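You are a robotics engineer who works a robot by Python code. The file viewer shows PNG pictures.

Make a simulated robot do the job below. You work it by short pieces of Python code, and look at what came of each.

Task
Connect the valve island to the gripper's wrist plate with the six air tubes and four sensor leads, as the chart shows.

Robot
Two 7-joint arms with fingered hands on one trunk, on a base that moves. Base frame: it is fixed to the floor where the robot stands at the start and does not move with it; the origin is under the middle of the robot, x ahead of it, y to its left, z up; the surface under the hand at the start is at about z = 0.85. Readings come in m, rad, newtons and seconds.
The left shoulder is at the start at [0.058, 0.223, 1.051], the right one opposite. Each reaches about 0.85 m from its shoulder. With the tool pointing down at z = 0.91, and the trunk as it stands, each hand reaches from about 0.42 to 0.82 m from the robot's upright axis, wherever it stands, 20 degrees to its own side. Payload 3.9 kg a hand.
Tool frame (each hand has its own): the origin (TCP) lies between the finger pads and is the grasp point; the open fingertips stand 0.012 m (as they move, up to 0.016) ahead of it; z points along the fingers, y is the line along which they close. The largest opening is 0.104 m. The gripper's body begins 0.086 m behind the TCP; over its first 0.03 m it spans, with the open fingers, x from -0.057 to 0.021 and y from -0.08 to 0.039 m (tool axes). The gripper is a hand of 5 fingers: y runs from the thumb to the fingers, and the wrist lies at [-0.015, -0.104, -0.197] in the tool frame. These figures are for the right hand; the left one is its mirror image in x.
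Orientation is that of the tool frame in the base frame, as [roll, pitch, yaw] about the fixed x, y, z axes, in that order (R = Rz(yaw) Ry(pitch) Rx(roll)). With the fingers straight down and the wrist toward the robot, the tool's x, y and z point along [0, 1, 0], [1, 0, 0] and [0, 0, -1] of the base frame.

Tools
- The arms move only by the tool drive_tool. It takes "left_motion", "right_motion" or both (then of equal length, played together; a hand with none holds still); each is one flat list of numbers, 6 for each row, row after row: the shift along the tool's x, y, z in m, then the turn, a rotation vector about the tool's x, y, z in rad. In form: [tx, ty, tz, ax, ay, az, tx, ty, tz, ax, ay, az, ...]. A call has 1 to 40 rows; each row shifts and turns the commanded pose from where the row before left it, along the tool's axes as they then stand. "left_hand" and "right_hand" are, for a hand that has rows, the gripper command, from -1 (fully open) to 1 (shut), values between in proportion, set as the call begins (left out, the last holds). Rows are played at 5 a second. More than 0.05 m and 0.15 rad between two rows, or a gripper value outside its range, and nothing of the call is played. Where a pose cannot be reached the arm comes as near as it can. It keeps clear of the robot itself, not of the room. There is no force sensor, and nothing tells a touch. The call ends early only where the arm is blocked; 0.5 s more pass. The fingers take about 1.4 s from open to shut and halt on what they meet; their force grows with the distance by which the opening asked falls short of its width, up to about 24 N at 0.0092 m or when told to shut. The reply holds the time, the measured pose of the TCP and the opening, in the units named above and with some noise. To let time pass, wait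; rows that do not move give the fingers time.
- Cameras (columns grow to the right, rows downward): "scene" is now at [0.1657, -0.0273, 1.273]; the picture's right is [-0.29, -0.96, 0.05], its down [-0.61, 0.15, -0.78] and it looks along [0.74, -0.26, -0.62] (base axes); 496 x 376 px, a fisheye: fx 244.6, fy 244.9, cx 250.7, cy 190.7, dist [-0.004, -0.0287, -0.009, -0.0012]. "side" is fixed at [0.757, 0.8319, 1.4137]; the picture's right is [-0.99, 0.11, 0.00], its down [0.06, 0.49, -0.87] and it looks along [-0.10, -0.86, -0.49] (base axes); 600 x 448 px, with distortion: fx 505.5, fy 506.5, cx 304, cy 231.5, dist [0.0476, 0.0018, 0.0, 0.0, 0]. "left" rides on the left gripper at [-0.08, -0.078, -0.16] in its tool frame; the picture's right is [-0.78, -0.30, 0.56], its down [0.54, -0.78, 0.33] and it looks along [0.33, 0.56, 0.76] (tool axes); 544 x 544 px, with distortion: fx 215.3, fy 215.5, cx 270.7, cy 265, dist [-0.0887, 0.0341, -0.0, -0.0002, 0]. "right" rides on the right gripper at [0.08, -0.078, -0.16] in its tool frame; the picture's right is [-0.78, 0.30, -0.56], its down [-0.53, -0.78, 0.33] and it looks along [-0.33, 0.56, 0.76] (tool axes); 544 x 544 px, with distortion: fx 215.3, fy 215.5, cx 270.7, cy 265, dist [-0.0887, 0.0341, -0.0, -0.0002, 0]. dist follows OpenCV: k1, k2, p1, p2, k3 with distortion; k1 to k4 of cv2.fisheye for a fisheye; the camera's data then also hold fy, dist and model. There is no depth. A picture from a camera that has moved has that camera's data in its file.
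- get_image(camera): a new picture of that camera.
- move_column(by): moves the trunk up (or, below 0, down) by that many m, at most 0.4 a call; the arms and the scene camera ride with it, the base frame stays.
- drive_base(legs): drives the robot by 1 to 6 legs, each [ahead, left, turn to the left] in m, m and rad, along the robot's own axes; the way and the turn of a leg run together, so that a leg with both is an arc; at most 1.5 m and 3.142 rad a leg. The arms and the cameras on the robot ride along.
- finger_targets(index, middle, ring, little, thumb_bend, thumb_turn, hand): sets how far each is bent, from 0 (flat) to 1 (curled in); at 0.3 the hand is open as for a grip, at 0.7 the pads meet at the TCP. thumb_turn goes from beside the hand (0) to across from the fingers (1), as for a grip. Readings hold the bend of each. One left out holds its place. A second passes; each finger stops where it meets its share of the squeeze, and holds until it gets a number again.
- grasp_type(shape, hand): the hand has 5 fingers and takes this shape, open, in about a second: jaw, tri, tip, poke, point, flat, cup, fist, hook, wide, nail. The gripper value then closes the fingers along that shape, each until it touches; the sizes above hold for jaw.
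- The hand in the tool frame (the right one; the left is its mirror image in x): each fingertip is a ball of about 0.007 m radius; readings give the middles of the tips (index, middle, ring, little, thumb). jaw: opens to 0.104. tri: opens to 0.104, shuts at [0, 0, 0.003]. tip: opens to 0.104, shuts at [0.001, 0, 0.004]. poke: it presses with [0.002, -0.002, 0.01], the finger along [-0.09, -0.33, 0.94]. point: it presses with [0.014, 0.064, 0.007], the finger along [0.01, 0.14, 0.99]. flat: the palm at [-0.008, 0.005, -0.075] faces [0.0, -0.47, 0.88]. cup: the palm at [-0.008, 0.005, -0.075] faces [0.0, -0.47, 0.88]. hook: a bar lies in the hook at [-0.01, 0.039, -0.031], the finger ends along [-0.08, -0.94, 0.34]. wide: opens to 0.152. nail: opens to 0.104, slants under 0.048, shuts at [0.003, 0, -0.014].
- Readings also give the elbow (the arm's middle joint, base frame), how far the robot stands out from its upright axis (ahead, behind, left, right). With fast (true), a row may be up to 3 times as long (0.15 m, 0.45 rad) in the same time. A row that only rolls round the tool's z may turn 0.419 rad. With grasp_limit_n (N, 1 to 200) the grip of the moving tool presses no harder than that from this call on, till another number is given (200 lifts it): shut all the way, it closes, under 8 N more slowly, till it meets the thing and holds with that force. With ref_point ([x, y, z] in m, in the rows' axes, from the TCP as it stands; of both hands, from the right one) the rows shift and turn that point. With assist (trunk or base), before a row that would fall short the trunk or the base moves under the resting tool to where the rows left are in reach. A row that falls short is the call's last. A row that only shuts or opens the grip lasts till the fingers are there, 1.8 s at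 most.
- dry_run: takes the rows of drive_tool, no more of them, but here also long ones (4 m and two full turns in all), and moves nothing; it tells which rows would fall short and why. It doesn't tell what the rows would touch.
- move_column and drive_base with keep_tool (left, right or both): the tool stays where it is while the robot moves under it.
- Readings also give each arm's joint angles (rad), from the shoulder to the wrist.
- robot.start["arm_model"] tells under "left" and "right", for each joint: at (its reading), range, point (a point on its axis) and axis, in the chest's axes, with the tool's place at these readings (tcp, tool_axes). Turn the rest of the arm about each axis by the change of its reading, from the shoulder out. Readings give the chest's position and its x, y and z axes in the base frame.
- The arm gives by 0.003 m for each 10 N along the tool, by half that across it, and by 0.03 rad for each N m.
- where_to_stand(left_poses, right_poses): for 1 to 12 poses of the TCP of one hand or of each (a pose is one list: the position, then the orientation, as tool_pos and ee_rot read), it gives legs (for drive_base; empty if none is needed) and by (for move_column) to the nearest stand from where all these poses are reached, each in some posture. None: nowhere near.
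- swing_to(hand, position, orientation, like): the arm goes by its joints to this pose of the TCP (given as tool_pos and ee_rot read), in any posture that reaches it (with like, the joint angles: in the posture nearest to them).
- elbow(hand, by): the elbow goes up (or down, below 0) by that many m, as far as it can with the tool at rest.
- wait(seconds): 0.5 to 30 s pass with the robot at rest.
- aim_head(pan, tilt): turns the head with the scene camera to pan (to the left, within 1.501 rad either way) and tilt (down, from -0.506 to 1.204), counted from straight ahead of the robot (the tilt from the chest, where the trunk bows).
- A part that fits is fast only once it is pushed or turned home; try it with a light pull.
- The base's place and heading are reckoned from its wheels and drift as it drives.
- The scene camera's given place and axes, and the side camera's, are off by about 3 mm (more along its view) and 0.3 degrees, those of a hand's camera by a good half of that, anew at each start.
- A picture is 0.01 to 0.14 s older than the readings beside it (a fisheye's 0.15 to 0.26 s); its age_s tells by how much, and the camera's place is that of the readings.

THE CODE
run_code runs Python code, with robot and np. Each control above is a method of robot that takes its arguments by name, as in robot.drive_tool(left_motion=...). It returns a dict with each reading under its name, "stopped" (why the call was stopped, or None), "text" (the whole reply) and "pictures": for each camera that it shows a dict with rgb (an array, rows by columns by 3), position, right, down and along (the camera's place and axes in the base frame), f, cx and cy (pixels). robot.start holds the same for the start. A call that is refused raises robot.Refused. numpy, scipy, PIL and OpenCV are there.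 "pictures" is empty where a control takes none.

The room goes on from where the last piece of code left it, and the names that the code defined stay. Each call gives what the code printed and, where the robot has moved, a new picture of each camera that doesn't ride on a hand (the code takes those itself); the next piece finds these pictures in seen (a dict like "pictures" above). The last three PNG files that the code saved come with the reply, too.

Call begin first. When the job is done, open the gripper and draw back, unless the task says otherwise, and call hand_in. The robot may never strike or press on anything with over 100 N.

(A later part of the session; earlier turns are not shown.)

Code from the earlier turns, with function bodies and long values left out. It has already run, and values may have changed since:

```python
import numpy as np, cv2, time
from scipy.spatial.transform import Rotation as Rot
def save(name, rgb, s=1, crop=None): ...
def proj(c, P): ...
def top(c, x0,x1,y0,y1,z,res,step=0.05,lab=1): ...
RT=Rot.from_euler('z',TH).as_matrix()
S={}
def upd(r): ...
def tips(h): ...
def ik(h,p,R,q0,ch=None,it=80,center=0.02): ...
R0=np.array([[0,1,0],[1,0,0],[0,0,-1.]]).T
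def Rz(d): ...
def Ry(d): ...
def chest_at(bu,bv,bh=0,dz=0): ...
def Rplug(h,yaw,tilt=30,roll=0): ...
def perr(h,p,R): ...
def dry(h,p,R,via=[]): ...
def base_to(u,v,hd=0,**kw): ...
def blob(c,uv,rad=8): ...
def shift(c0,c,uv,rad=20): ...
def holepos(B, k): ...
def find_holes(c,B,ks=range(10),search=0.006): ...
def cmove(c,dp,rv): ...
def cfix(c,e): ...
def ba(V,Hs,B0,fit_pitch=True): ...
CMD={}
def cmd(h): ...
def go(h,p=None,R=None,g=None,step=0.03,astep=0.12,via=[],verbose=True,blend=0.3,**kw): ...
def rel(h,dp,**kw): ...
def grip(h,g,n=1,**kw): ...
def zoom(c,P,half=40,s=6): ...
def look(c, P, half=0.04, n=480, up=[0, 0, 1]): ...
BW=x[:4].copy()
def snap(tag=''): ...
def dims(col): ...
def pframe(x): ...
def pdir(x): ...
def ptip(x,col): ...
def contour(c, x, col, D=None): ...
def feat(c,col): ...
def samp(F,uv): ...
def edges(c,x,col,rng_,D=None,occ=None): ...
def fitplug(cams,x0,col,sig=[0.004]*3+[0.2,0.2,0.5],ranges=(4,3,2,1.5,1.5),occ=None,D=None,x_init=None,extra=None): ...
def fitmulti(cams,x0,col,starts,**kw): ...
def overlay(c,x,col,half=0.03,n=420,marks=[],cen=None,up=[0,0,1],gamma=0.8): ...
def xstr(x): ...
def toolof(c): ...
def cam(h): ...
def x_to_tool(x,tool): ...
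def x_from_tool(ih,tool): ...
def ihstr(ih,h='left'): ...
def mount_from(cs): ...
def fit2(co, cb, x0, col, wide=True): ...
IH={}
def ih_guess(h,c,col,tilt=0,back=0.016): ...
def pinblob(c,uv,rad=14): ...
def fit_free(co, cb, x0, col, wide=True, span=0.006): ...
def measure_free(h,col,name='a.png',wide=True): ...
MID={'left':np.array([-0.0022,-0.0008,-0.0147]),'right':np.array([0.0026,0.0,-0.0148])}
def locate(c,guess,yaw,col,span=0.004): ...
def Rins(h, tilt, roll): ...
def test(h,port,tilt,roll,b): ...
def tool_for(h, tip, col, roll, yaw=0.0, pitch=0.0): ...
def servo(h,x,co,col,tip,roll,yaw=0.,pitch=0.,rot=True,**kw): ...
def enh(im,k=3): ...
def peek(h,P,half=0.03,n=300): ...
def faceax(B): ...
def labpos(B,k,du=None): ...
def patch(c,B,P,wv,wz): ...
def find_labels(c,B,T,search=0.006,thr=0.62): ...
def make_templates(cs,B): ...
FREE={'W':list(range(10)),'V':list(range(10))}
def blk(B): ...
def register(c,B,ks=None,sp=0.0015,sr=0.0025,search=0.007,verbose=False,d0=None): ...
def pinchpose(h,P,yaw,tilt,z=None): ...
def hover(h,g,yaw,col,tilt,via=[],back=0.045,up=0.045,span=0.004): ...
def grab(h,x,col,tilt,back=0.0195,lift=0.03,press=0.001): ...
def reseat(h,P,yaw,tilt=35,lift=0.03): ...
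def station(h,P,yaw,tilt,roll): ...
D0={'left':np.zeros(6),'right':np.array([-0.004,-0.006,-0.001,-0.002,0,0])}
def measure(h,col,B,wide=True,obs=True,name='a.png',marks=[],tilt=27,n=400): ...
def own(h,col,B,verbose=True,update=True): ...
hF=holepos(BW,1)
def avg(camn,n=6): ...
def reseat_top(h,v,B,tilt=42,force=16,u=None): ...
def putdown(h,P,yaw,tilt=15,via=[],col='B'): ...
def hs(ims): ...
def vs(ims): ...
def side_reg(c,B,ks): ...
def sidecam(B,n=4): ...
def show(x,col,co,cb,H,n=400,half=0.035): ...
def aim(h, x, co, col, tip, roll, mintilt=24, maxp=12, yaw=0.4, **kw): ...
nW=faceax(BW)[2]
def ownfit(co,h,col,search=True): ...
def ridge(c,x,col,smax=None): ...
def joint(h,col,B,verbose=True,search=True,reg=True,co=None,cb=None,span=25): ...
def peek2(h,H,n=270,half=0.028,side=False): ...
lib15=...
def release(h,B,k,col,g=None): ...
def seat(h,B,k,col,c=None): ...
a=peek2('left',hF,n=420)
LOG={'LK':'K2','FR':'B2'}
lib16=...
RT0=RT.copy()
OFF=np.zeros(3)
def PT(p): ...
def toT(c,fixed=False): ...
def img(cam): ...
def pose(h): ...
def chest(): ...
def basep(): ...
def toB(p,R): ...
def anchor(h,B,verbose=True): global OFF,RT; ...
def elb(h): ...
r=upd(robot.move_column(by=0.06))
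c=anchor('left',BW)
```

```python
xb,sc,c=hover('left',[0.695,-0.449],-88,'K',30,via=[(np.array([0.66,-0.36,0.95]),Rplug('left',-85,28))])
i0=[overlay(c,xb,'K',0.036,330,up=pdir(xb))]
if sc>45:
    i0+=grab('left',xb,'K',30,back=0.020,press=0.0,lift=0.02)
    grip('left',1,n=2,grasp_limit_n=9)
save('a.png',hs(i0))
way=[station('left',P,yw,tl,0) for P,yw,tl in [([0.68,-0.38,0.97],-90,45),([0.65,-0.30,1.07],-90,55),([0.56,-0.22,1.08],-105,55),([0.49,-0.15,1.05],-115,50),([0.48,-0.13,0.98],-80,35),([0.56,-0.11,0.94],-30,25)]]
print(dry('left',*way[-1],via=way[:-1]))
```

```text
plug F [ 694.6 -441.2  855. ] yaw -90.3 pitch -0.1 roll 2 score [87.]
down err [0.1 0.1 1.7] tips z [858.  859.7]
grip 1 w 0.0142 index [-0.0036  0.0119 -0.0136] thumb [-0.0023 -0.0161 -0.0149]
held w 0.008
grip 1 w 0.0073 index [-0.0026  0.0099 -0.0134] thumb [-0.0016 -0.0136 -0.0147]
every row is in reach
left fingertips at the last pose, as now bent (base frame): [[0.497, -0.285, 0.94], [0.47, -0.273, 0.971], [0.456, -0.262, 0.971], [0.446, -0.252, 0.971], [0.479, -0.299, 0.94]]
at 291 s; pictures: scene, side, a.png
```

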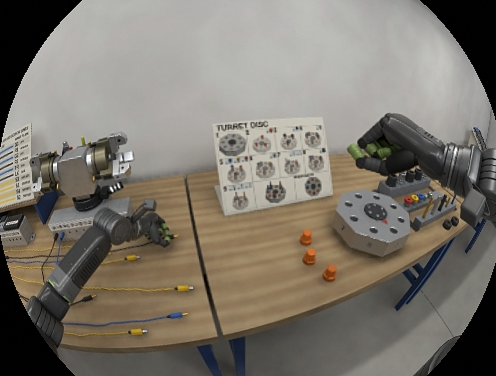

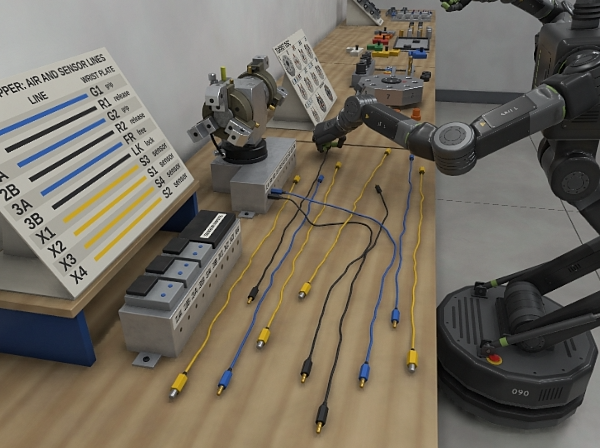

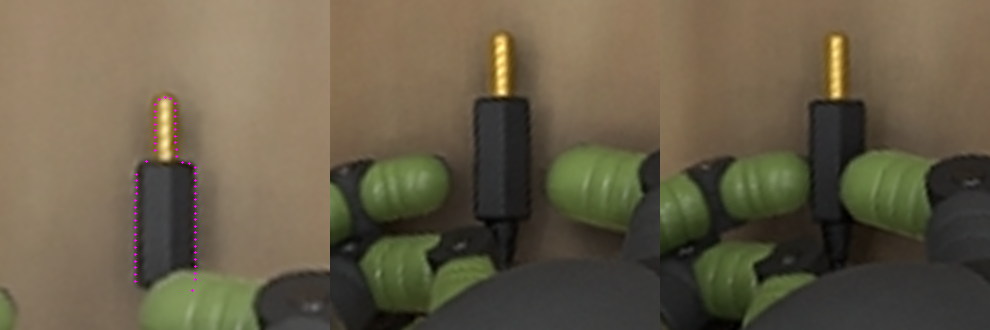

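```python
go('left',*way[2],via=way[:2],step=0.02,astep=0.1); a=img('side'); b=img('scene'); print(S['left_grip_width'],elb('left'))
go('left',*way[-1],via=way[3:-1],step=0.02,astep=0.1); print(S['left_grip_width'],elb('left'))
c=cam('left')
save('a.png',hs([a['rgb'][60:400,200:520],cv2.resize(b['rgb'][100:340,0:240],(340,340)),c['rgb']]))
```

```text
left at [ 0.5566 -0.2301  1.0669] err [-1.3  0.5 -2.9] [-0.2 -0.2  0. ] w 0.0059
0.0059 [0.232 0.02  1.034]
left at [ 0.5648 -0.111   0.9232] err [ 0.7  0.4 -2.5] [-0.  -0.1  0.2] w 0.0053
0.0053 [0.204 0.02  0.991]
at 301 s; pictures: scene, side, a.png
```

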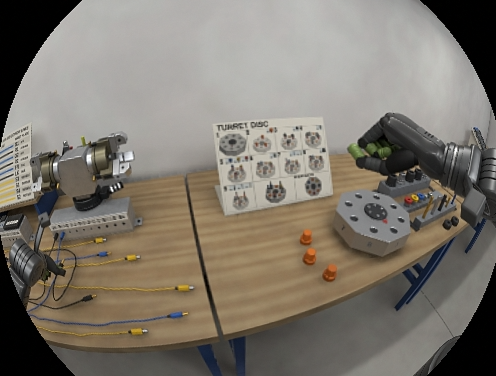

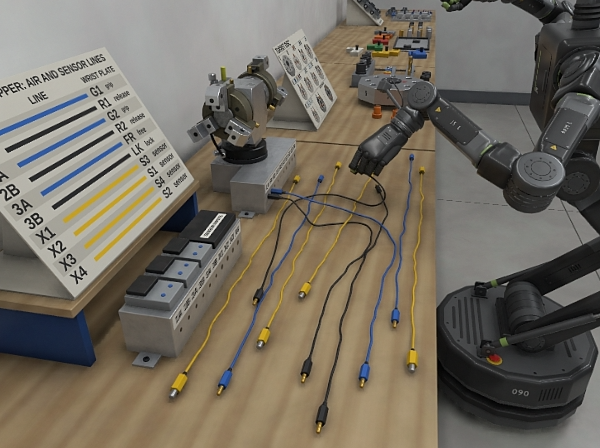

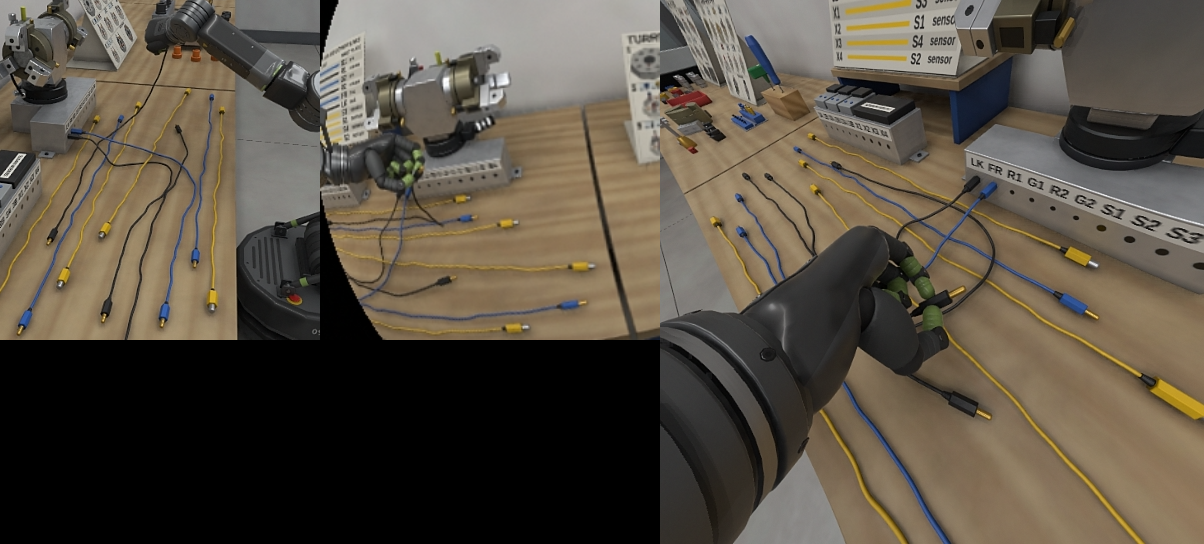

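```python
lib17 = r'''
def prepose(h,B,k,col,roll,via=[],out=0.042,up=0.012,t_in=14,mintilt=24):
    H=holepos(B,k); n=faceax(B)[2]
    if h not in IH: IH[h]=ih_guess(h,{'tips':np.array(S[h+'_fingertips'])},col,t_in,0.017)
    tip=H-n*out+[0,0,up]; p,R=tool_for(h,tip,col,roll,np.degrees(B[3]),0)
    d=IH[h][1][:,0]; t=np.degrees(np.arctan2(d[2],(-1 if h=='left' else 1)*d[0])); ex=float(np.clip(mintilt-t,0,12))
    Q=Rot.from_rotvec(R[:,1]*np.radians(ex)*(-1 if h=='left' else 1)).as_matrix()
    go(h,tip+Q@(p-tip),Q@R,via=via,step=0.015,astep=0.08,verbose=False); print('q',S[h+'_joint angles'],'elbow',elb(h))
def align(h,B,k,col,roll,mintilt=24,maxp=10):
    H=holepos(B,k); n=faceax(B)[2]; ims=[]; yaw=np.degrees(B[3])
    x,co,cb,sc=joint(h,col,B); print('tip-hole',np.round((ptip(x,col)-H)*1000,1)); ims+=show(x,col,co,cb,H,300,0.035)
    if sc[0]<40 or sc[1]<15: print('weak fit'); return None,ims
    aim(h,x,co,col,H-n*0.018+[0,0,0.002],roll,mintilt,maxp,yaw)
    x,co,cb,sc=joint(h,col,B,search=True,span=15,verbose=False); print('tip-hole',np.round((ptip(x,col)-H)*1000,1),ihstr(IH[h],h),np.round(sc))
    if sc[0]<40 or sc[1]<15: print('weak fit'); return None,ims+show(x,col,co,cb,H,300,0.035)
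    rel(h,H-n*0.006-ptip(x,col),step=0.005,verbose=False)
    x,co,cb,sc=joint(h,col,B,search=False,span=10); print('tip-hole',np.round((ptip(x,col)-H)*1000,1)); ims+=show(x,col,co,cb,H,300,0.03)
    return x,ims
def enter(h,B,k,col,x,depth=0.003,dz=-0.0003):
    H=holepos(B,k); n=faceax(B)[2]; e=H+[0,0,dz]-ptip(x,col); lat=e-n*(e@n)
    rel(h,lat+n*0.003,step=0.003,verbose=False); rel(h,n*(e@n-0.003+depth+0.0005),step=0.002,verbose=False)
    co=register(cam(h),B,d0=D0[h]); fam,sc,tl,m=ownfit(co,h,col,False); d=IH[h][1][:,0]
    A=np.radians(np.arange(-10,10.1,0.5)); xs=[fam(a) for a in A]; j=np.argmax([x_to_tool(q,tl)[1][:,0]@d for q in xs]); x2=xs[j]
    print('entered: tip-hole',np.round((ptip(x2,col)-H)*1000,1),'n',co['n'],ihstr(x_to_tool(x2,tl),h),'err',np.round(perr(h,*CMD[h])[0],1))
    return x2,[overlay(co,x2,col,0.03,300,marks=[H],up=[1,0,0])]
def push(h,B,k,col,x,x_free,maxtravel=None,force=22,elim=6.4):
    H=holepos(B,k); n=faceax(B)[2]; d=pdir(x_free); L=dims(col)['Lp']+0.013
    lat=(d-n*(d@n))*L; ims=[]; gap=(H-x[:3])@n
    rel(h,n*0.0012+lat/2,verbose=False); rel(h,n*0.0012+lat/2,verbose=False); trav=0.0024
    grip(h,1,n=2,grasp_limit_n=force); maxtravel=maxtravel or gap+0.0105; es=[]; hi=0
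    while trav<maxtravel:
        p,R=cmd(h); upd(robot.drive_tool(**{h+'_motion':[float(v) for v in np.r_[R.T@n*0.002,0,0,0]]})); CMD[h]=(p+n*0.002,R); trav+=0.002
        e=-perr(h,*CMD[h])[0]@n; es.append(round(float(e),1)); hi=hi+1 if (e>elim and trav>gap+0.005) else 0
        if len(es)%3==0: ims.append(look(cam(h),H-n*0.014,0.028,240,up=[1,0,0]))
        if hi>=2 or e>9: break
    ims.append(look(cam(h),H-n*0.014,0.028,240,up=[1,0,0]))
    print('gap was %.1f travel %.1f lag'%(gap*1000,trav*1000),es,'w',S[h+'_grip_width']); return ims
'''
open('lib17.py','w').write(lib17); exec(lib17)
grip('left',1,n=2,grasp_limit_n=12)
prepose('left',BW,2,'K',-18)
x_,ims=align('left',BW,2,'K',-18)
save('a.png',hs(ims))
```

```text
grip 1 w 0.0053 index [-0.0043  0.0089 -0.0135] thumb [-0.002  -0.0134 -0.0144]
q [1.054, 0.524, -0.836, 1.23, -0.101, -1.726, 1.929] elbow [ 0.326 -0.098  0.979]
reg left H 23456 L 012345 d [-0.5  0.2  1.6 -1.2 -1.4 -0.2] rms 0.08
  F [705.8 -70.9 894.8] yaw -1.2 pitch 11.4 roll 17 score 79 ridge 49 at 8.0 in hand F [-17.9  -2.8  -4.5] tilt 12.7 side 2.2 w 0.0053
tip-hole [-46.2   0.1   9.9]
tip-hole [-17.1  -0.8   2.2] in hand F [-18.   -2.9  -4.8] tilt 11.7 side 1.8 [73. 40.]
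reg left H 3456 L 012345 d [-1.   0.2  1.4 -4.  -2.4 -0.8] rms 0.08
  F [746.4 -70.1 885.6] yaw -2.8 pitch 10.2 roll 19 score 66 ridge 39 at 0.5 in hand F [-18.   -2.8  -4.6] tilt 12.0 side 2.2 w 0.0053
tip-hole [-5.6  0.4  0.3]
at 307 s; pictures: scene, side, a.png
```

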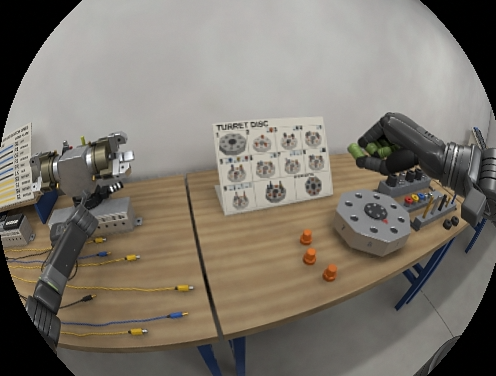

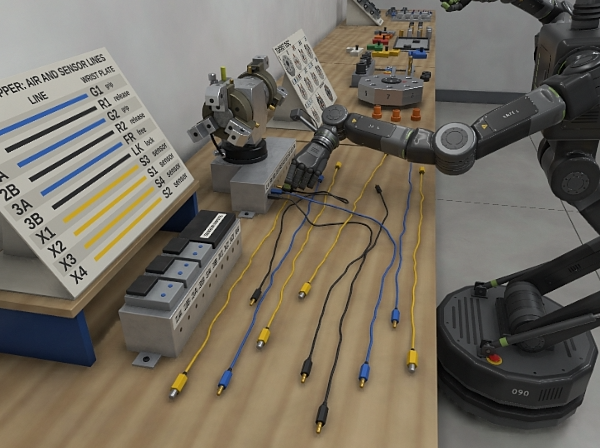

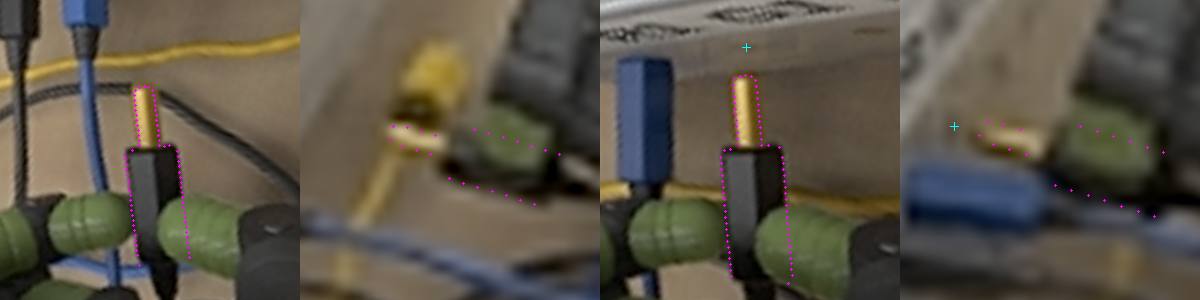

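```python
def finish(h,B,k,col,x):
    H=holepos(B,k); n=faceax(B)[2]; ih0=IH[h]
    x2,ims=enter(h,B,k,col,x); dep=(ptip(x2,col)-H)@n; lat=np.linalg.norm((ptip(x2,col)-H)-n*dep)
    if dep<0.0013 or lat>0.003: print('NOT IN'); return False,ims
    return True,ims+push(h,B,k,col,x2,x)
ok,ims=finish('left',BW,2,'K',x_)
save('a.png',hs(ims))
```

```text
entered: tip-hole [3.6 0.4 0.4] n 0 in hand F [-17.5  -2.9  -4.3] tilt 12.8 side 0.5 err [-1.2 -0.2  0.6]
grip 1 w 0.0043 index [-0.0041  0.0087 -0.0129] thumb [-0.0005 -0.0115 -0.015 ]
gap was 11.2 travel 20.4 lag [3.9, 2.6, 4.7, 6.6, 6.2, 6.0, 6.2, 7.5, 7.9] w 0.0044
at 316 s; pictures: scene, side, a.png
```

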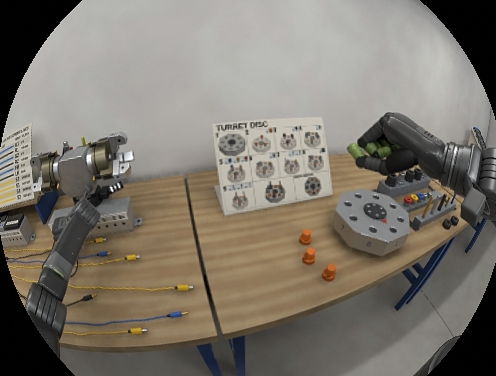

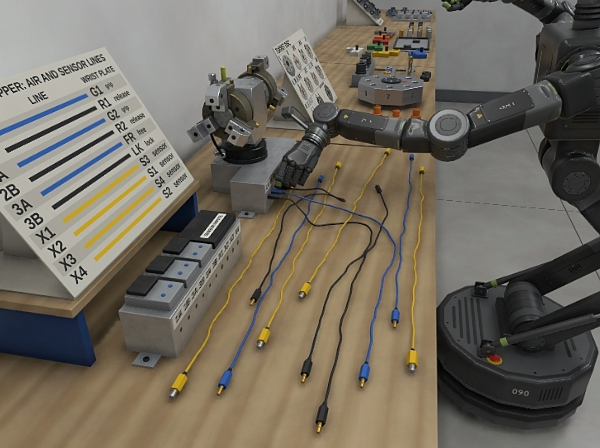

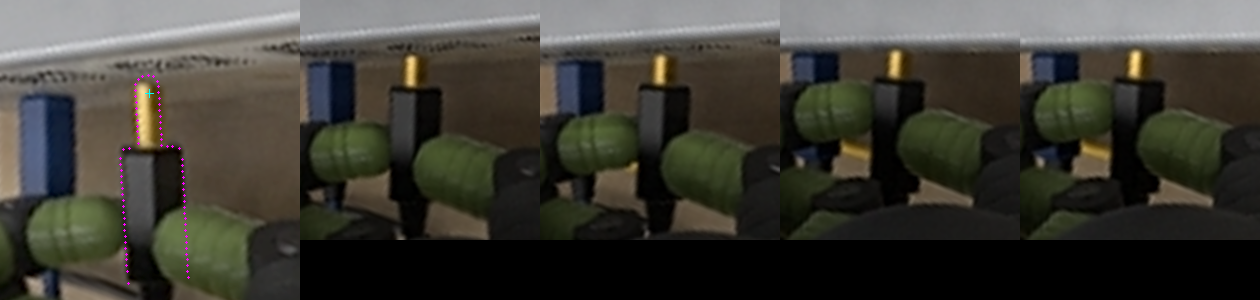

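```python
hR=holepos(BW,2)
a=peek2('left',hR,n=400,side=True)
rel('left',-nW*0.006,step=0.002,verbose=False)
b=peek2('left',hR,n=400,side=True); print(S['left_fingertips'][0],S['left_fingertips'][4],(tips('left')[[0,4]]-hR)*1000)
save('a.png',hs([a,b]))
```

```text
err [-7.9  0.1 -1. ] pinch-hole [-14.7   1.1   4.8] w 0.0044
err [-1.6  0.5 -1.5] pinch-hole [-14.5   1.5   4.3] w 0.0044
[-0.0027, 0.0094, -0.0127] [0.0014, -0.0124, -0.0161] [[-12.9575  11.7111   5.8434]
 [-18.6677  -9.347    0.5936]]
at 317 s; pictures: scene, side, a.png
```

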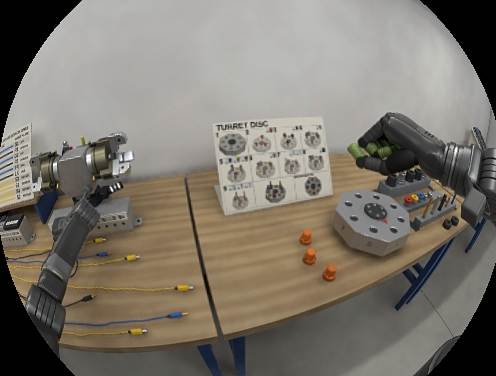

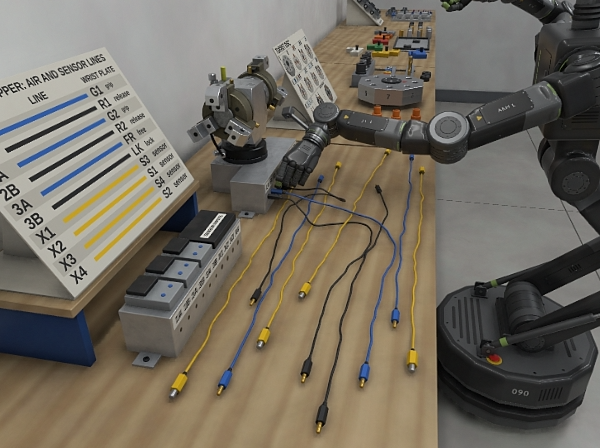

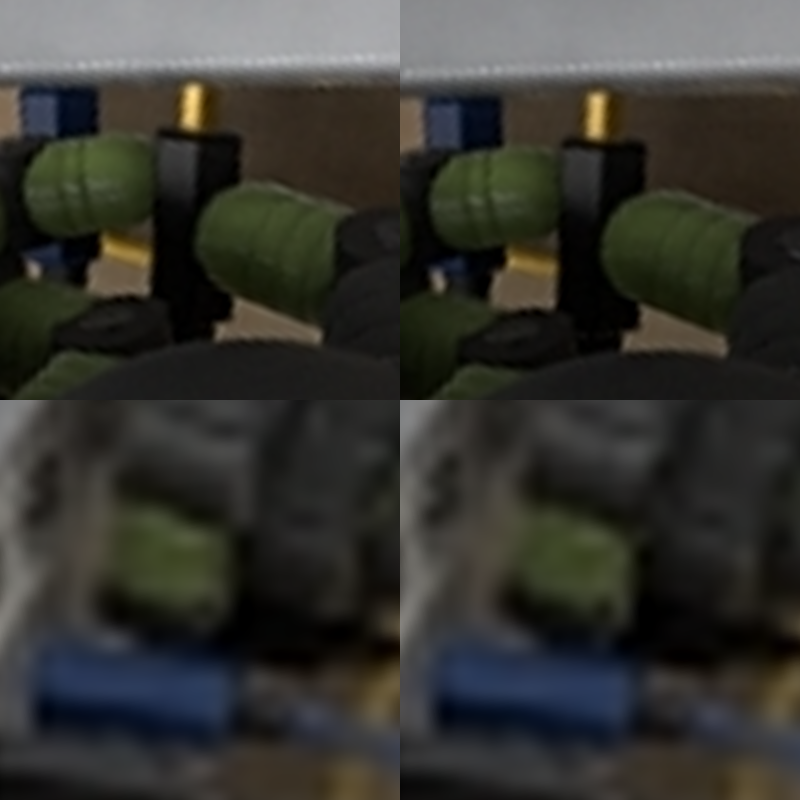

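```python
def regrip(h,B,k,col,gap,back=0.019,yaw=5,force=20,dlat=[0,0,0]):
    H=holepos(B,k); n=faceax(B)[2]
    grip(h,0.6 if col!='Y' else 0.52)
    p,R=pose(h); pc,Rc=cmd(h); m=p+R@MID[h]; mc=pc+Rc@MID[h]
    Q=Rz(yaw if h=='left' else -yaw); dp=n*((H-n*(gap+back)-m)@n)+dlat
    go(h,mc+dp-Q@Rc@MID[h],Q@Rc,step=0.004,astep=0.05,blend=0,verbose=False)
    a=look(cam(h),H-n*0.016,0.03,260,up=[1,0,0])
    grip(h,1,n=2,grasp_limit_n=force)
    return [a,look(cam(h),H-n*0.016,0.03,260,up=[1,0,0])]
def shove(h,B,k,steps,step=0.002,every=2):
    H=holepos(B,k); n=faceax(B)[2]; es=[]; ims=[]
    for i in range(steps):
        p,R=cmd(h); upd(robot.drive_tool(**{h+'_motion':[float(v) for v in np.r_[R.T@n*step,0,0,0]]})); CMD[h]=(p+n*step,R)
        e=-perr(h,*CMD[h])[0]@n; t=np.array(S[h+'_fingertips']); es.append((round(float(e),1),round((t[4,0]-t[0,0])*1000,1)))
        if (steps-1-i)%every==0 or e>9: ims.append(look(cam(h),H-n*0.016,0.03,260,up=[1,0,0]))
        if e>9: break
    print('lag,thumb offset',[(float(a),float(b)) for a,b in es]); return ims
ims=regrip('left',BW,2,'K',0.007)
ims+=shove('left',BW,2,6)
save('a.png',hs(ims))
```

```text
grip 0.6 w 0.0229 index [-0.0021  0.0177 -0.0143] thumb [-0.0018 -0.0184 -0.0147]
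grip 1 w 0.0043 index [-0.0046  0.0077 -0.0134] thumb [-0.0029 -0.0143 -0.0139]
lag,thumb offset [(1.4, 3.0), (2.7, 1.6), (5.0, 1.6), (5.4, 3.6), (6.5, 3.6), (6.3, 3.2)]
at 325 s; pictures: scene, side, a.png
```

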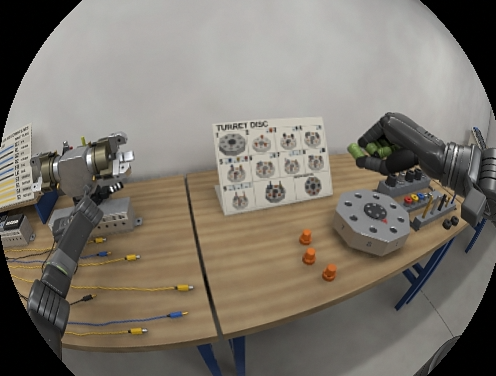

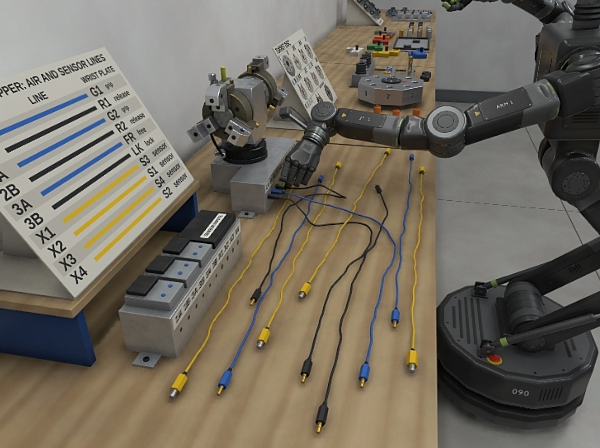

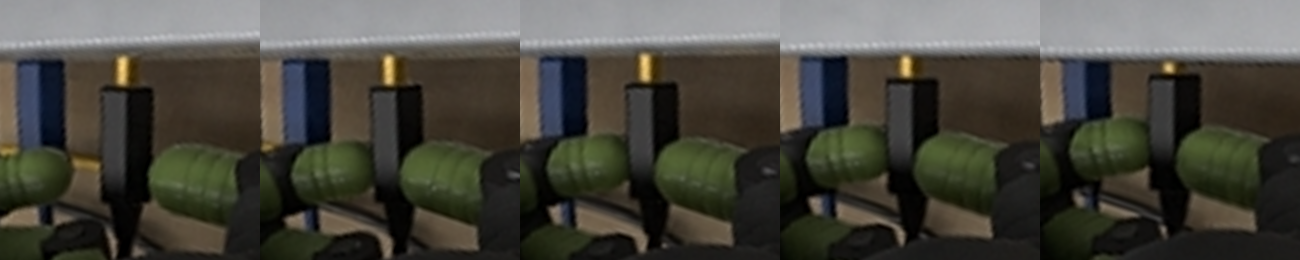

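```python
save('a.png',hs(shove('left',BW,2,3,every=1)))
```

```text
lag,thumb offset [(4.8, 2.5), (6.7, 2.5), (6.9, 5.7)]
at 327 s; pictures: scene, side, a.png
```

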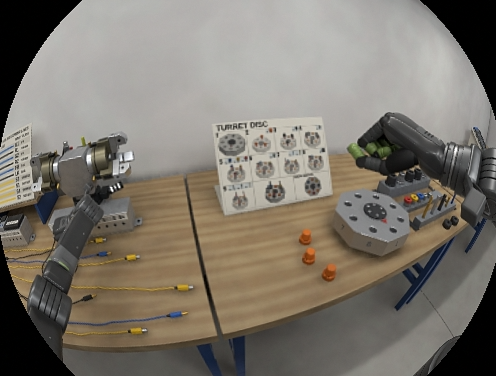

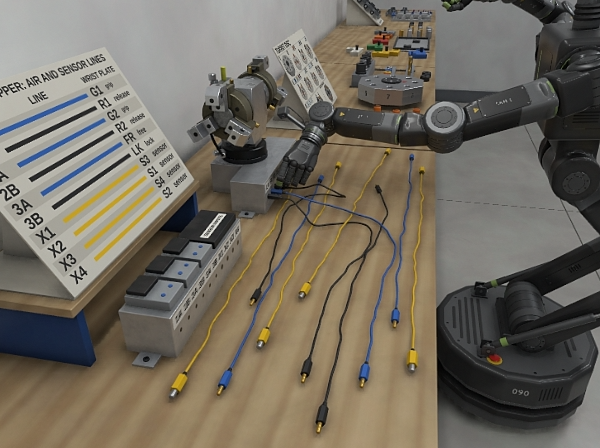

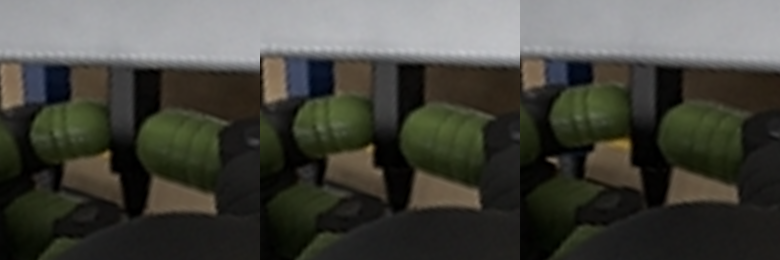

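```python
a=release('left',BW,2,'K'); LOG['R1']='K1'
go('left',[0.60,-0.12,0.99],Rplug('left',-65,20),via=[(cmd('left')[0]+[-0.02,0,0.04],cmd('left')[1])],verbose=False)
c=register(cam('left'),BW,verbose=True)
save('a.png',hs([a,top(c,0.44,0.78,-0.40,-0.02,0.854,0.0006)]))
```

```text
grip 1 w 0.0046 index [-0.0053  0.0093 -0.0117] thumb [-0.0013 -0.013  -0.0147]
grip 0.56 w 0.0237 index [-0.002   0.0187 -0.0145] thumb [-0.0022 -0.0201 -0.0149]
reg left H 3456 L 0123456 d [-0.8  2.5  1.1 -4.9 -1.4 -2. ] rms 0.16
seat 2 gap mm 0.1 F [766.6 -71.5 887.9] yaw 1.6 pitch 0.0 roll 14 score [79.]
reg left H 3456789 L 0123456789 d [-1.1 -0.5  0.4  0.2  0.5  0.3] rms 0.08
at 337 s; pictures: scene, side, a.png
```

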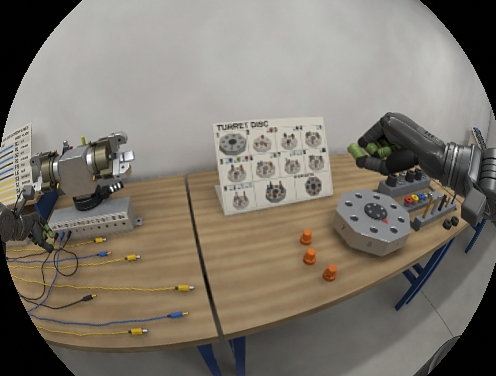

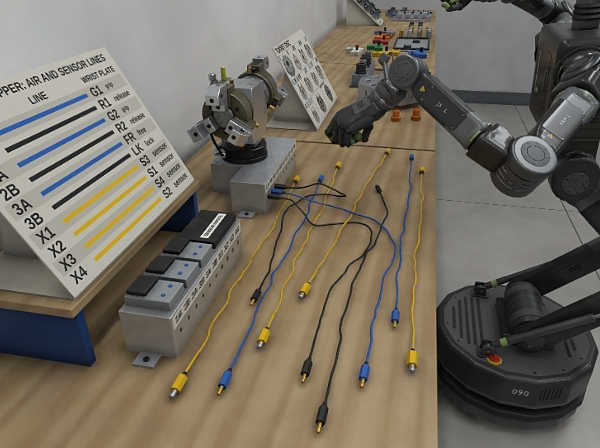

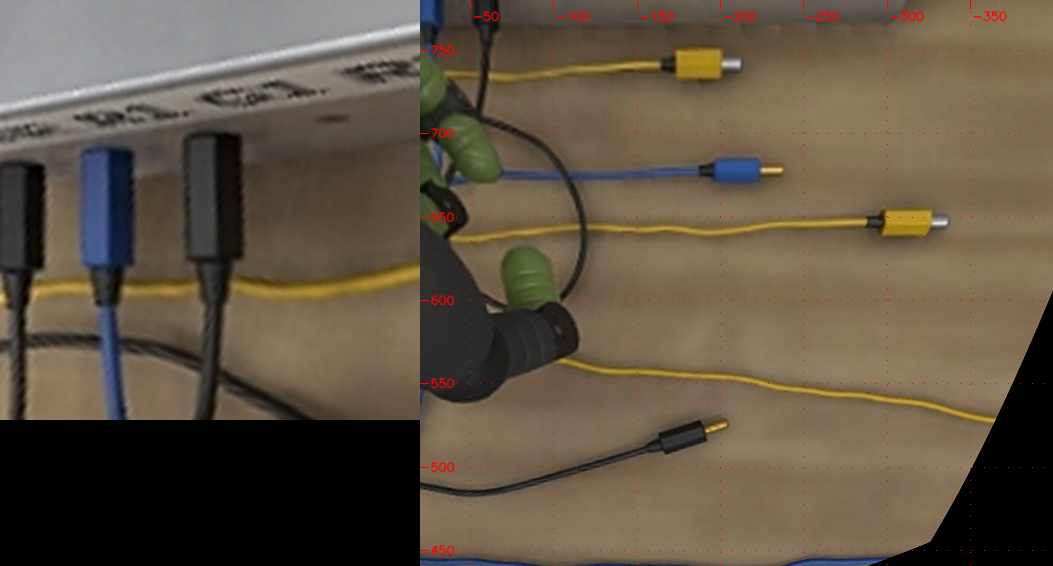

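```python
xb,sc,c=hover('left',[0.678,-0.223],-89,'B',24,up=0.06)
i0=[overlay(c,xb,'B',0.036,300,up=pdir(xb))]
if sc>45:
    i0+=[cv2.resize(i,(300,300)) for i in grab('left',xb,'B',24,back=0.020,press=0.0,lift=0.035)]
    if S['left_grip_width']>0.003:
        grip('left',1,n=2,grasp_limit_n=11)
        prepose('left',BW,3,'B',-18,via=[station('left',[0.68,-0.17,0.915],-50,24,-5)],up=0.016)
        x_,ims=align('left',BW,3,'B',-18)
        i0=[hs(i0),hs(ims)]
save('a.png',vs(i0))
```

```text
plug F [ 678.1 -223.1  855. ] yaw -89.9 pitch -0.1 roll -4 score [86.]
down err [ 0.3 -0.3  0. ] tips z [856.8 858.1]
grip 1 w 0.0081 index [-0.0043  0.0091 -0.0142] thumb [-0.0033 -0.0136 -0.0152]
held w 0.0061
grip 1 w 0.0061 index [-0.0037  0.0089 -0.0126] thumb [-0.0029 -0.0124 -0.0151]
q [1.018, 0.417, -0.717, 1.227, -0.239, -1.761, 1.861] elbow [ 0.33  -0.129  0.966]
reg left H 34567 L 0123456 d [-2.2 -0.1  0.8 -2.8 -1.5 -0.2] rms 0.08
  F [ 708.7 -102.6  901. ] yaw -3.6 pitch 13.0 roll 16 score 70 ridge 43 at -3.0 in hand F [-18.6  -3.6  -5.3] tilt 10.5 side 0.4 w 0.0041
tip-hole [-43.7  -2.3  16.4]
tip-hole [-17.8   0.5   0.6] in hand F [-18.1  -3.3  -4.7] tilt 13.1 side 1.9 [71. 34.]
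reg left H 4567 L 123456 d [-0.7  0.4  1.3 -4.4 -2.   0.2] rms 0.1
  F [ 746.  -100.3  886.9] yaw -1.4 pitch 8.6 roll 15 score 67 ridge 27 at -1.5 in hand F [-18.2  -3.5  -5.1] tilt 11.7 side 1.4 w 0.0041
tip-hole [-6.2  0.6  1.2]
at 353 s; pictures: scene, side, a.png
```

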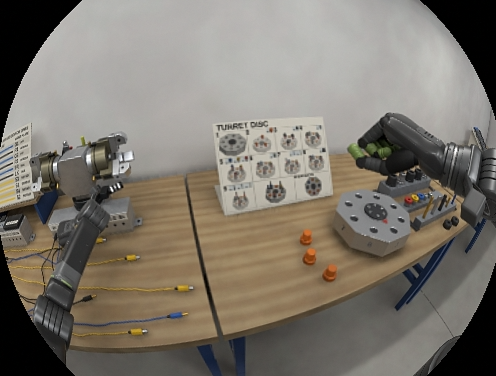

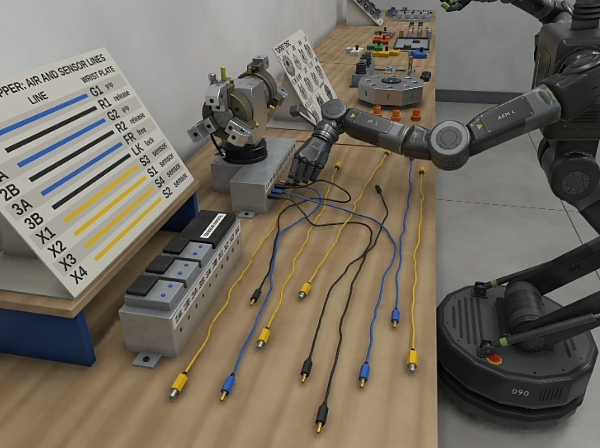

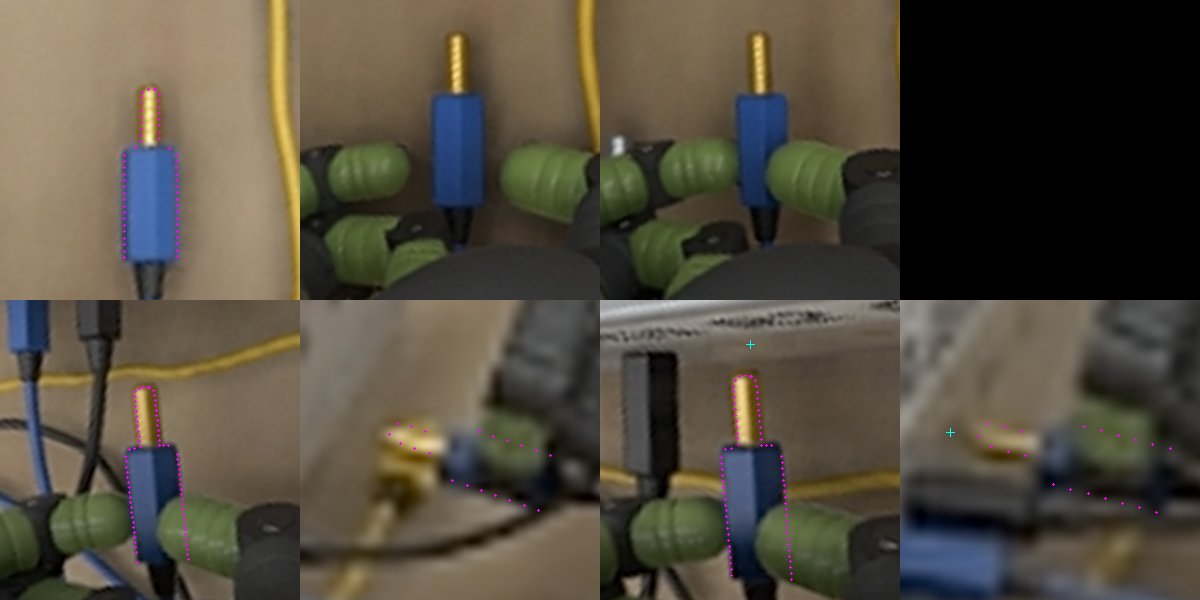

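```python
def finish(h,B,k,col,x,steps=9,yaw=5,first=4):
    H=holepos(B,k); n=faceax(B)[2]
    x2,ims=enter(h,B,k,col,x); dep=(ptip(x2,col)-H)@n; lat=np.linalg.norm((ptip(x2,col)-H)-n*dep)
    if dep<0.0013 or lat>0.003: print('NOT IN'); return False,ims
    d=pdir(x); lt=(d-n*(d@n))*(dims(col)['Lp']+0.013)
    rel(h,n*0.0012+lt/2,verbose=False); rel(h,n*0.0012+lt/2,verbose=False)
    grip(h,1,n=2,grasp_limit_n=18)
    ims=[cv2.resize(ims[0],(260,260))]+shove(h,B,k,first,every=9)
    e=perr(h,*CMD[h])[0]@n; rel(h,n*min(0,e/1000+0.001),step=0.003,verbose=False)
    ims+=regrip(h,B,k,col,0.007,yaw=yaw)[:1]
    ims+=shove(h,B,k,steps,every=3)
    return True,ims
ok,ims=finish('left',BW,3,'B',x_)
save('a.png',hs(ims))
```

```text
entered: tip-hole [0.9 0.5 0.1] n 5 in hand F [-16.8  -2.9  -4.8] tilt 11.3 side 2.3 err [-1.2  0.   0.5]
NOT IN
at 355 s; pictures: scene, side, a.png
```

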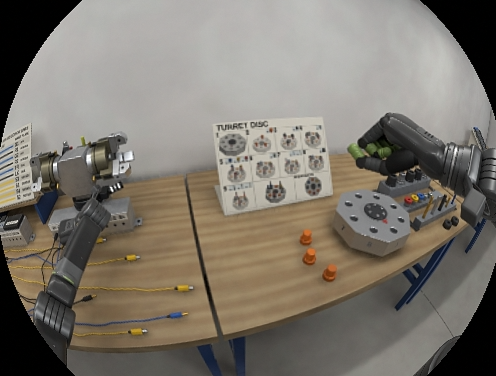

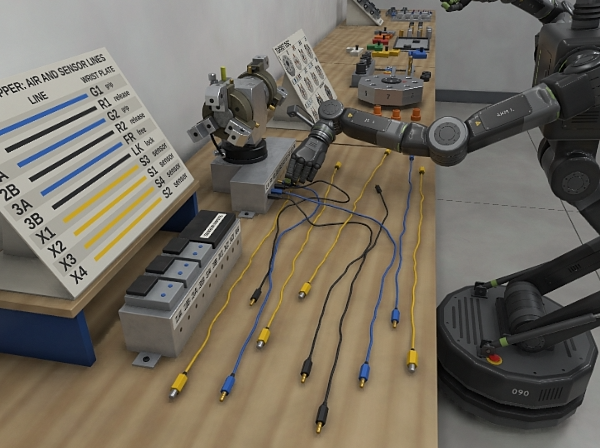

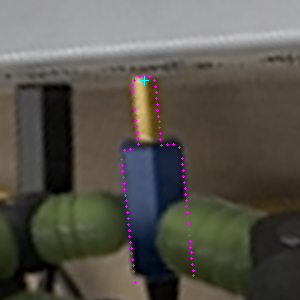

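```python
hG=holepos(BW,3)
x2,co,cb,sc=joint('left','B',BW,search=False,span=12); print((ptip(x2,'B')-hG)*1000)
save('a.png',hs([look(co,hG-[0.008,0,0],0.02,450,up=[1,0,0]),overlay(cb,None,'B',0.025,450,marks=[hG,holepos(BW,4),ptip(x2,'B')],cen=hG-[0.008,0,0])]))
```

```text
reg left H 67 L 456 d [-0.6 -0.7  1.3 -2.6 -0.2 -1.4] rms 0.25
  F [ 753.1 -101.2  886.3] yaw -2.7 pitch 11.6 roll 16 score 58 ridge 27 at -3.0 in hand F [-17.2  -3.2  -5.5] tilt 8.5 side 1.1 w 0.0041
[ 0.8251 -0.6684  1.4178]
at 355 s; pictures: a.png
```

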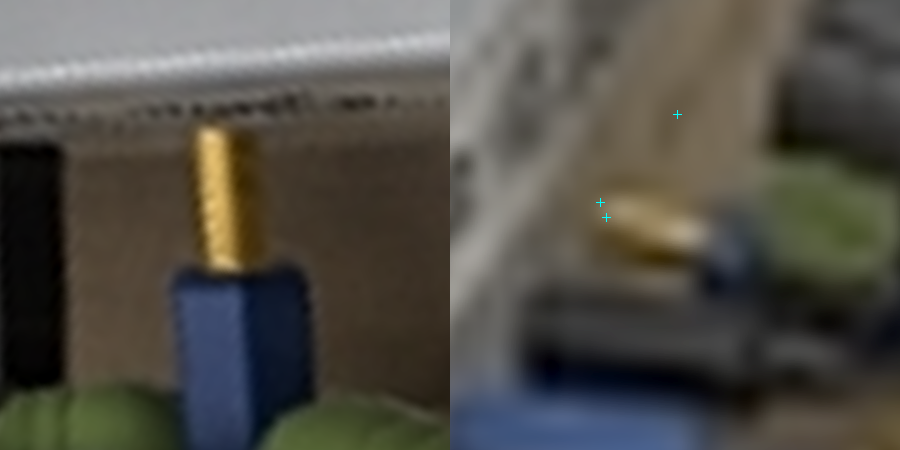

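```python
def pinlen(c,x,col):
    # visible length of the pin from the body's front, in the own camera
    d=pdir(x); s=np.arange(0.001,0.02,0.0002); f=feat(c,col)[0]; r=x[:3]-c['position']; e=np.cross(d,r); e/=np.linalg.norm(e)
    v=np.mean([samp(f,proj(c,x[:3]+s[:,None]*d+e*o)[None])[0] for o in (-0.001,0,0.001)],0); bg=np.mean([samp(f,proj(c,x[:3]+s[:,None]*d+e*o)[None])[0] for o in (-0.007,0.007)],0)
    v=v-bg; pk=np.percentile(v[5:40],70); j=np.where((v<0.5*pk)&(s>0.003))[0]; return s[j[0]] if len(j) else 0.02
def drive_in(h,B,k,col,x,steps=9,yaw=5,first=4):
    H=holepos(B,k); n=faceax(B)[2]
    d=pdir(x); lt=(d-n*(d@n))*(dims(col)['Lp']+0.013)
    rel(h,n*0.0008+lt/2,verbose=False); rel(h,n*0.0012+lt/2,verbose=False)
    grip(h,1,n=2,grasp_limit_n=18)
    ims=shove(h,B,k,first,every=9)
    e=perr(h,*CMD[h])[0]@n; rel(h,n*min(0,e/1000+0.001),step=0.003,verbose=False)
    return ims
def home(h,B,k,col,gap=0.007,steps=9,yaw=5):
    return regrip(h,B,k,col,gap,yaw=yaw)[:1]+shove(h,B,k,steps,every=3)
print('pin visible',pinlen(co,x2,'B'))
ims=drive_in('left',BW,3,'B',x_)
save('a.png',hs(ims))
```

```text
pin visible 0.014800000000000008
grip 1 w 0.0034 index [-0.0032  0.008  -0.0133] thumb [-0.002  -0.0138 -0.0146]
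lag,thumb offset [(2.3, 0.8), (3.3, 0.8), (2.5, 1.4), (4.0, 1.9)]
at 360 s; pictures: scene, side, a.png
```

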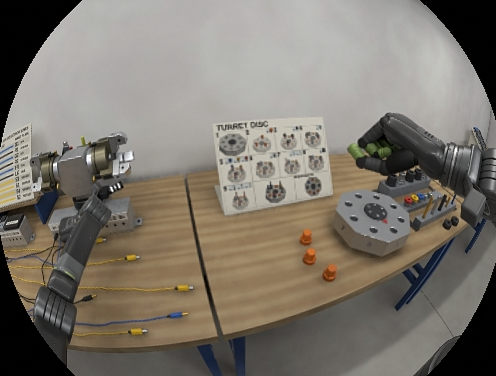

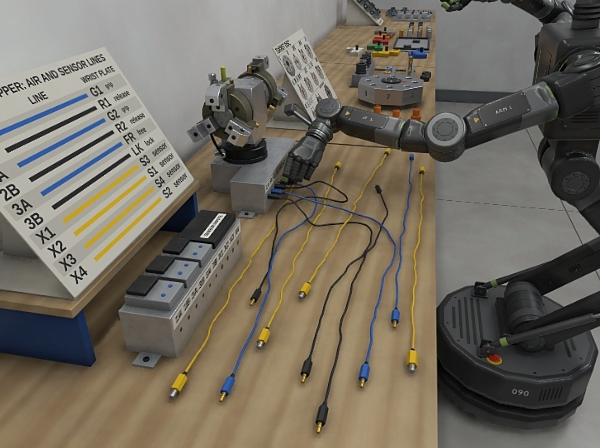

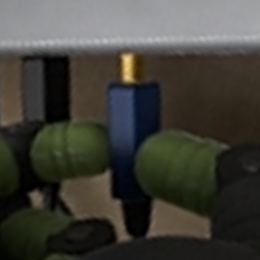

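```python
save('a.png',hs(home('left',BW,3,'B')))
```

```text
grip 0.6 w 0.0209 index [-0.0025  0.0185 -0.013 ] thumb [-0.0019 -0.0187 -0.0153]
grip 1 w 0.0052 index [-0.0027  0.0083 -0.0135] thumb [-0.0026 -0.014  -0.0152]
lag,thumb offset [(2.2, 0.1), (2.9, 1.6), (5.2, 1.6), (4.7, 3.8), (5.9, 3.4), (4.3, 3.4), (3.1, 2.2), (3.9, 2.2), (5.0, 3.2)]
at 370 s; pictures: scene, side, a.png
```

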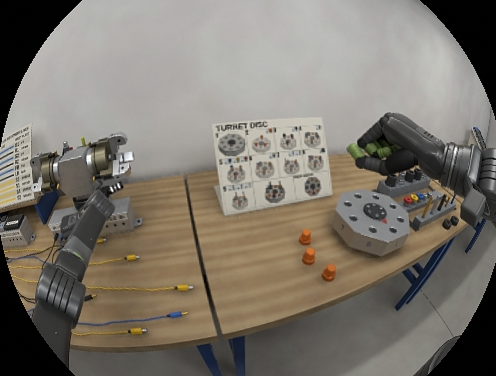

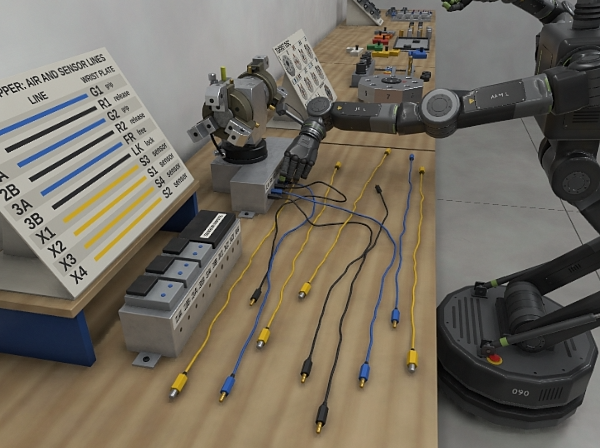

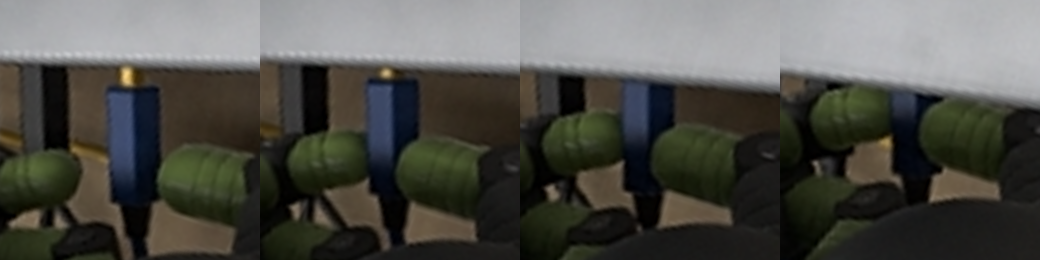

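```python
a=release('left',BW,3,'B'); LOG['G1']='B1'
go('left',[0.60,-0.12,0.99],Rplug('left',-65,20),via=[(cmd('left')[0]+[-0.02,0,0.04],cmd('left')[1])],verbose=False)
c=register(cam('left'),BW,verbose=True); seat('left',BW,3,'B',c)
save('a.png',hs([a,top(c,0.44,0.78,-0.40,-0.02,0.854,0.0006)]))
```

```text
grip 1 w 0.0041 index [-0.0046  0.0092 -0.0113] thumb [-0.0002 -0.0132 -0.0153]
grip 0.56 w 0.024 index [-0.0028  0.0193 -0.0129] thumb [-0.0019 -0.0194 -0.0153]
reg left H 4567 L 01234567 d [-0.8  1.9  1.  -2.8 -1.4 -1.1] rms 0.11
seat 3 gap mm 0.4 F [ 766.5 -101.5  887.9] yaw 1.7 pitch -0.0 roll -1 score [68.]
reg left H 456789 L 0123456789 d [-1.5 -0.4  0.4 -1.9  0.8  1.3] rms 0.08
seat 3 gap mm 1.4 F [ 765.6 -101.2  887.9] yaw -1.1 pitch 0.0 roll -6 score [33.]
at 379 s; pictures: scene, side, a.png
```

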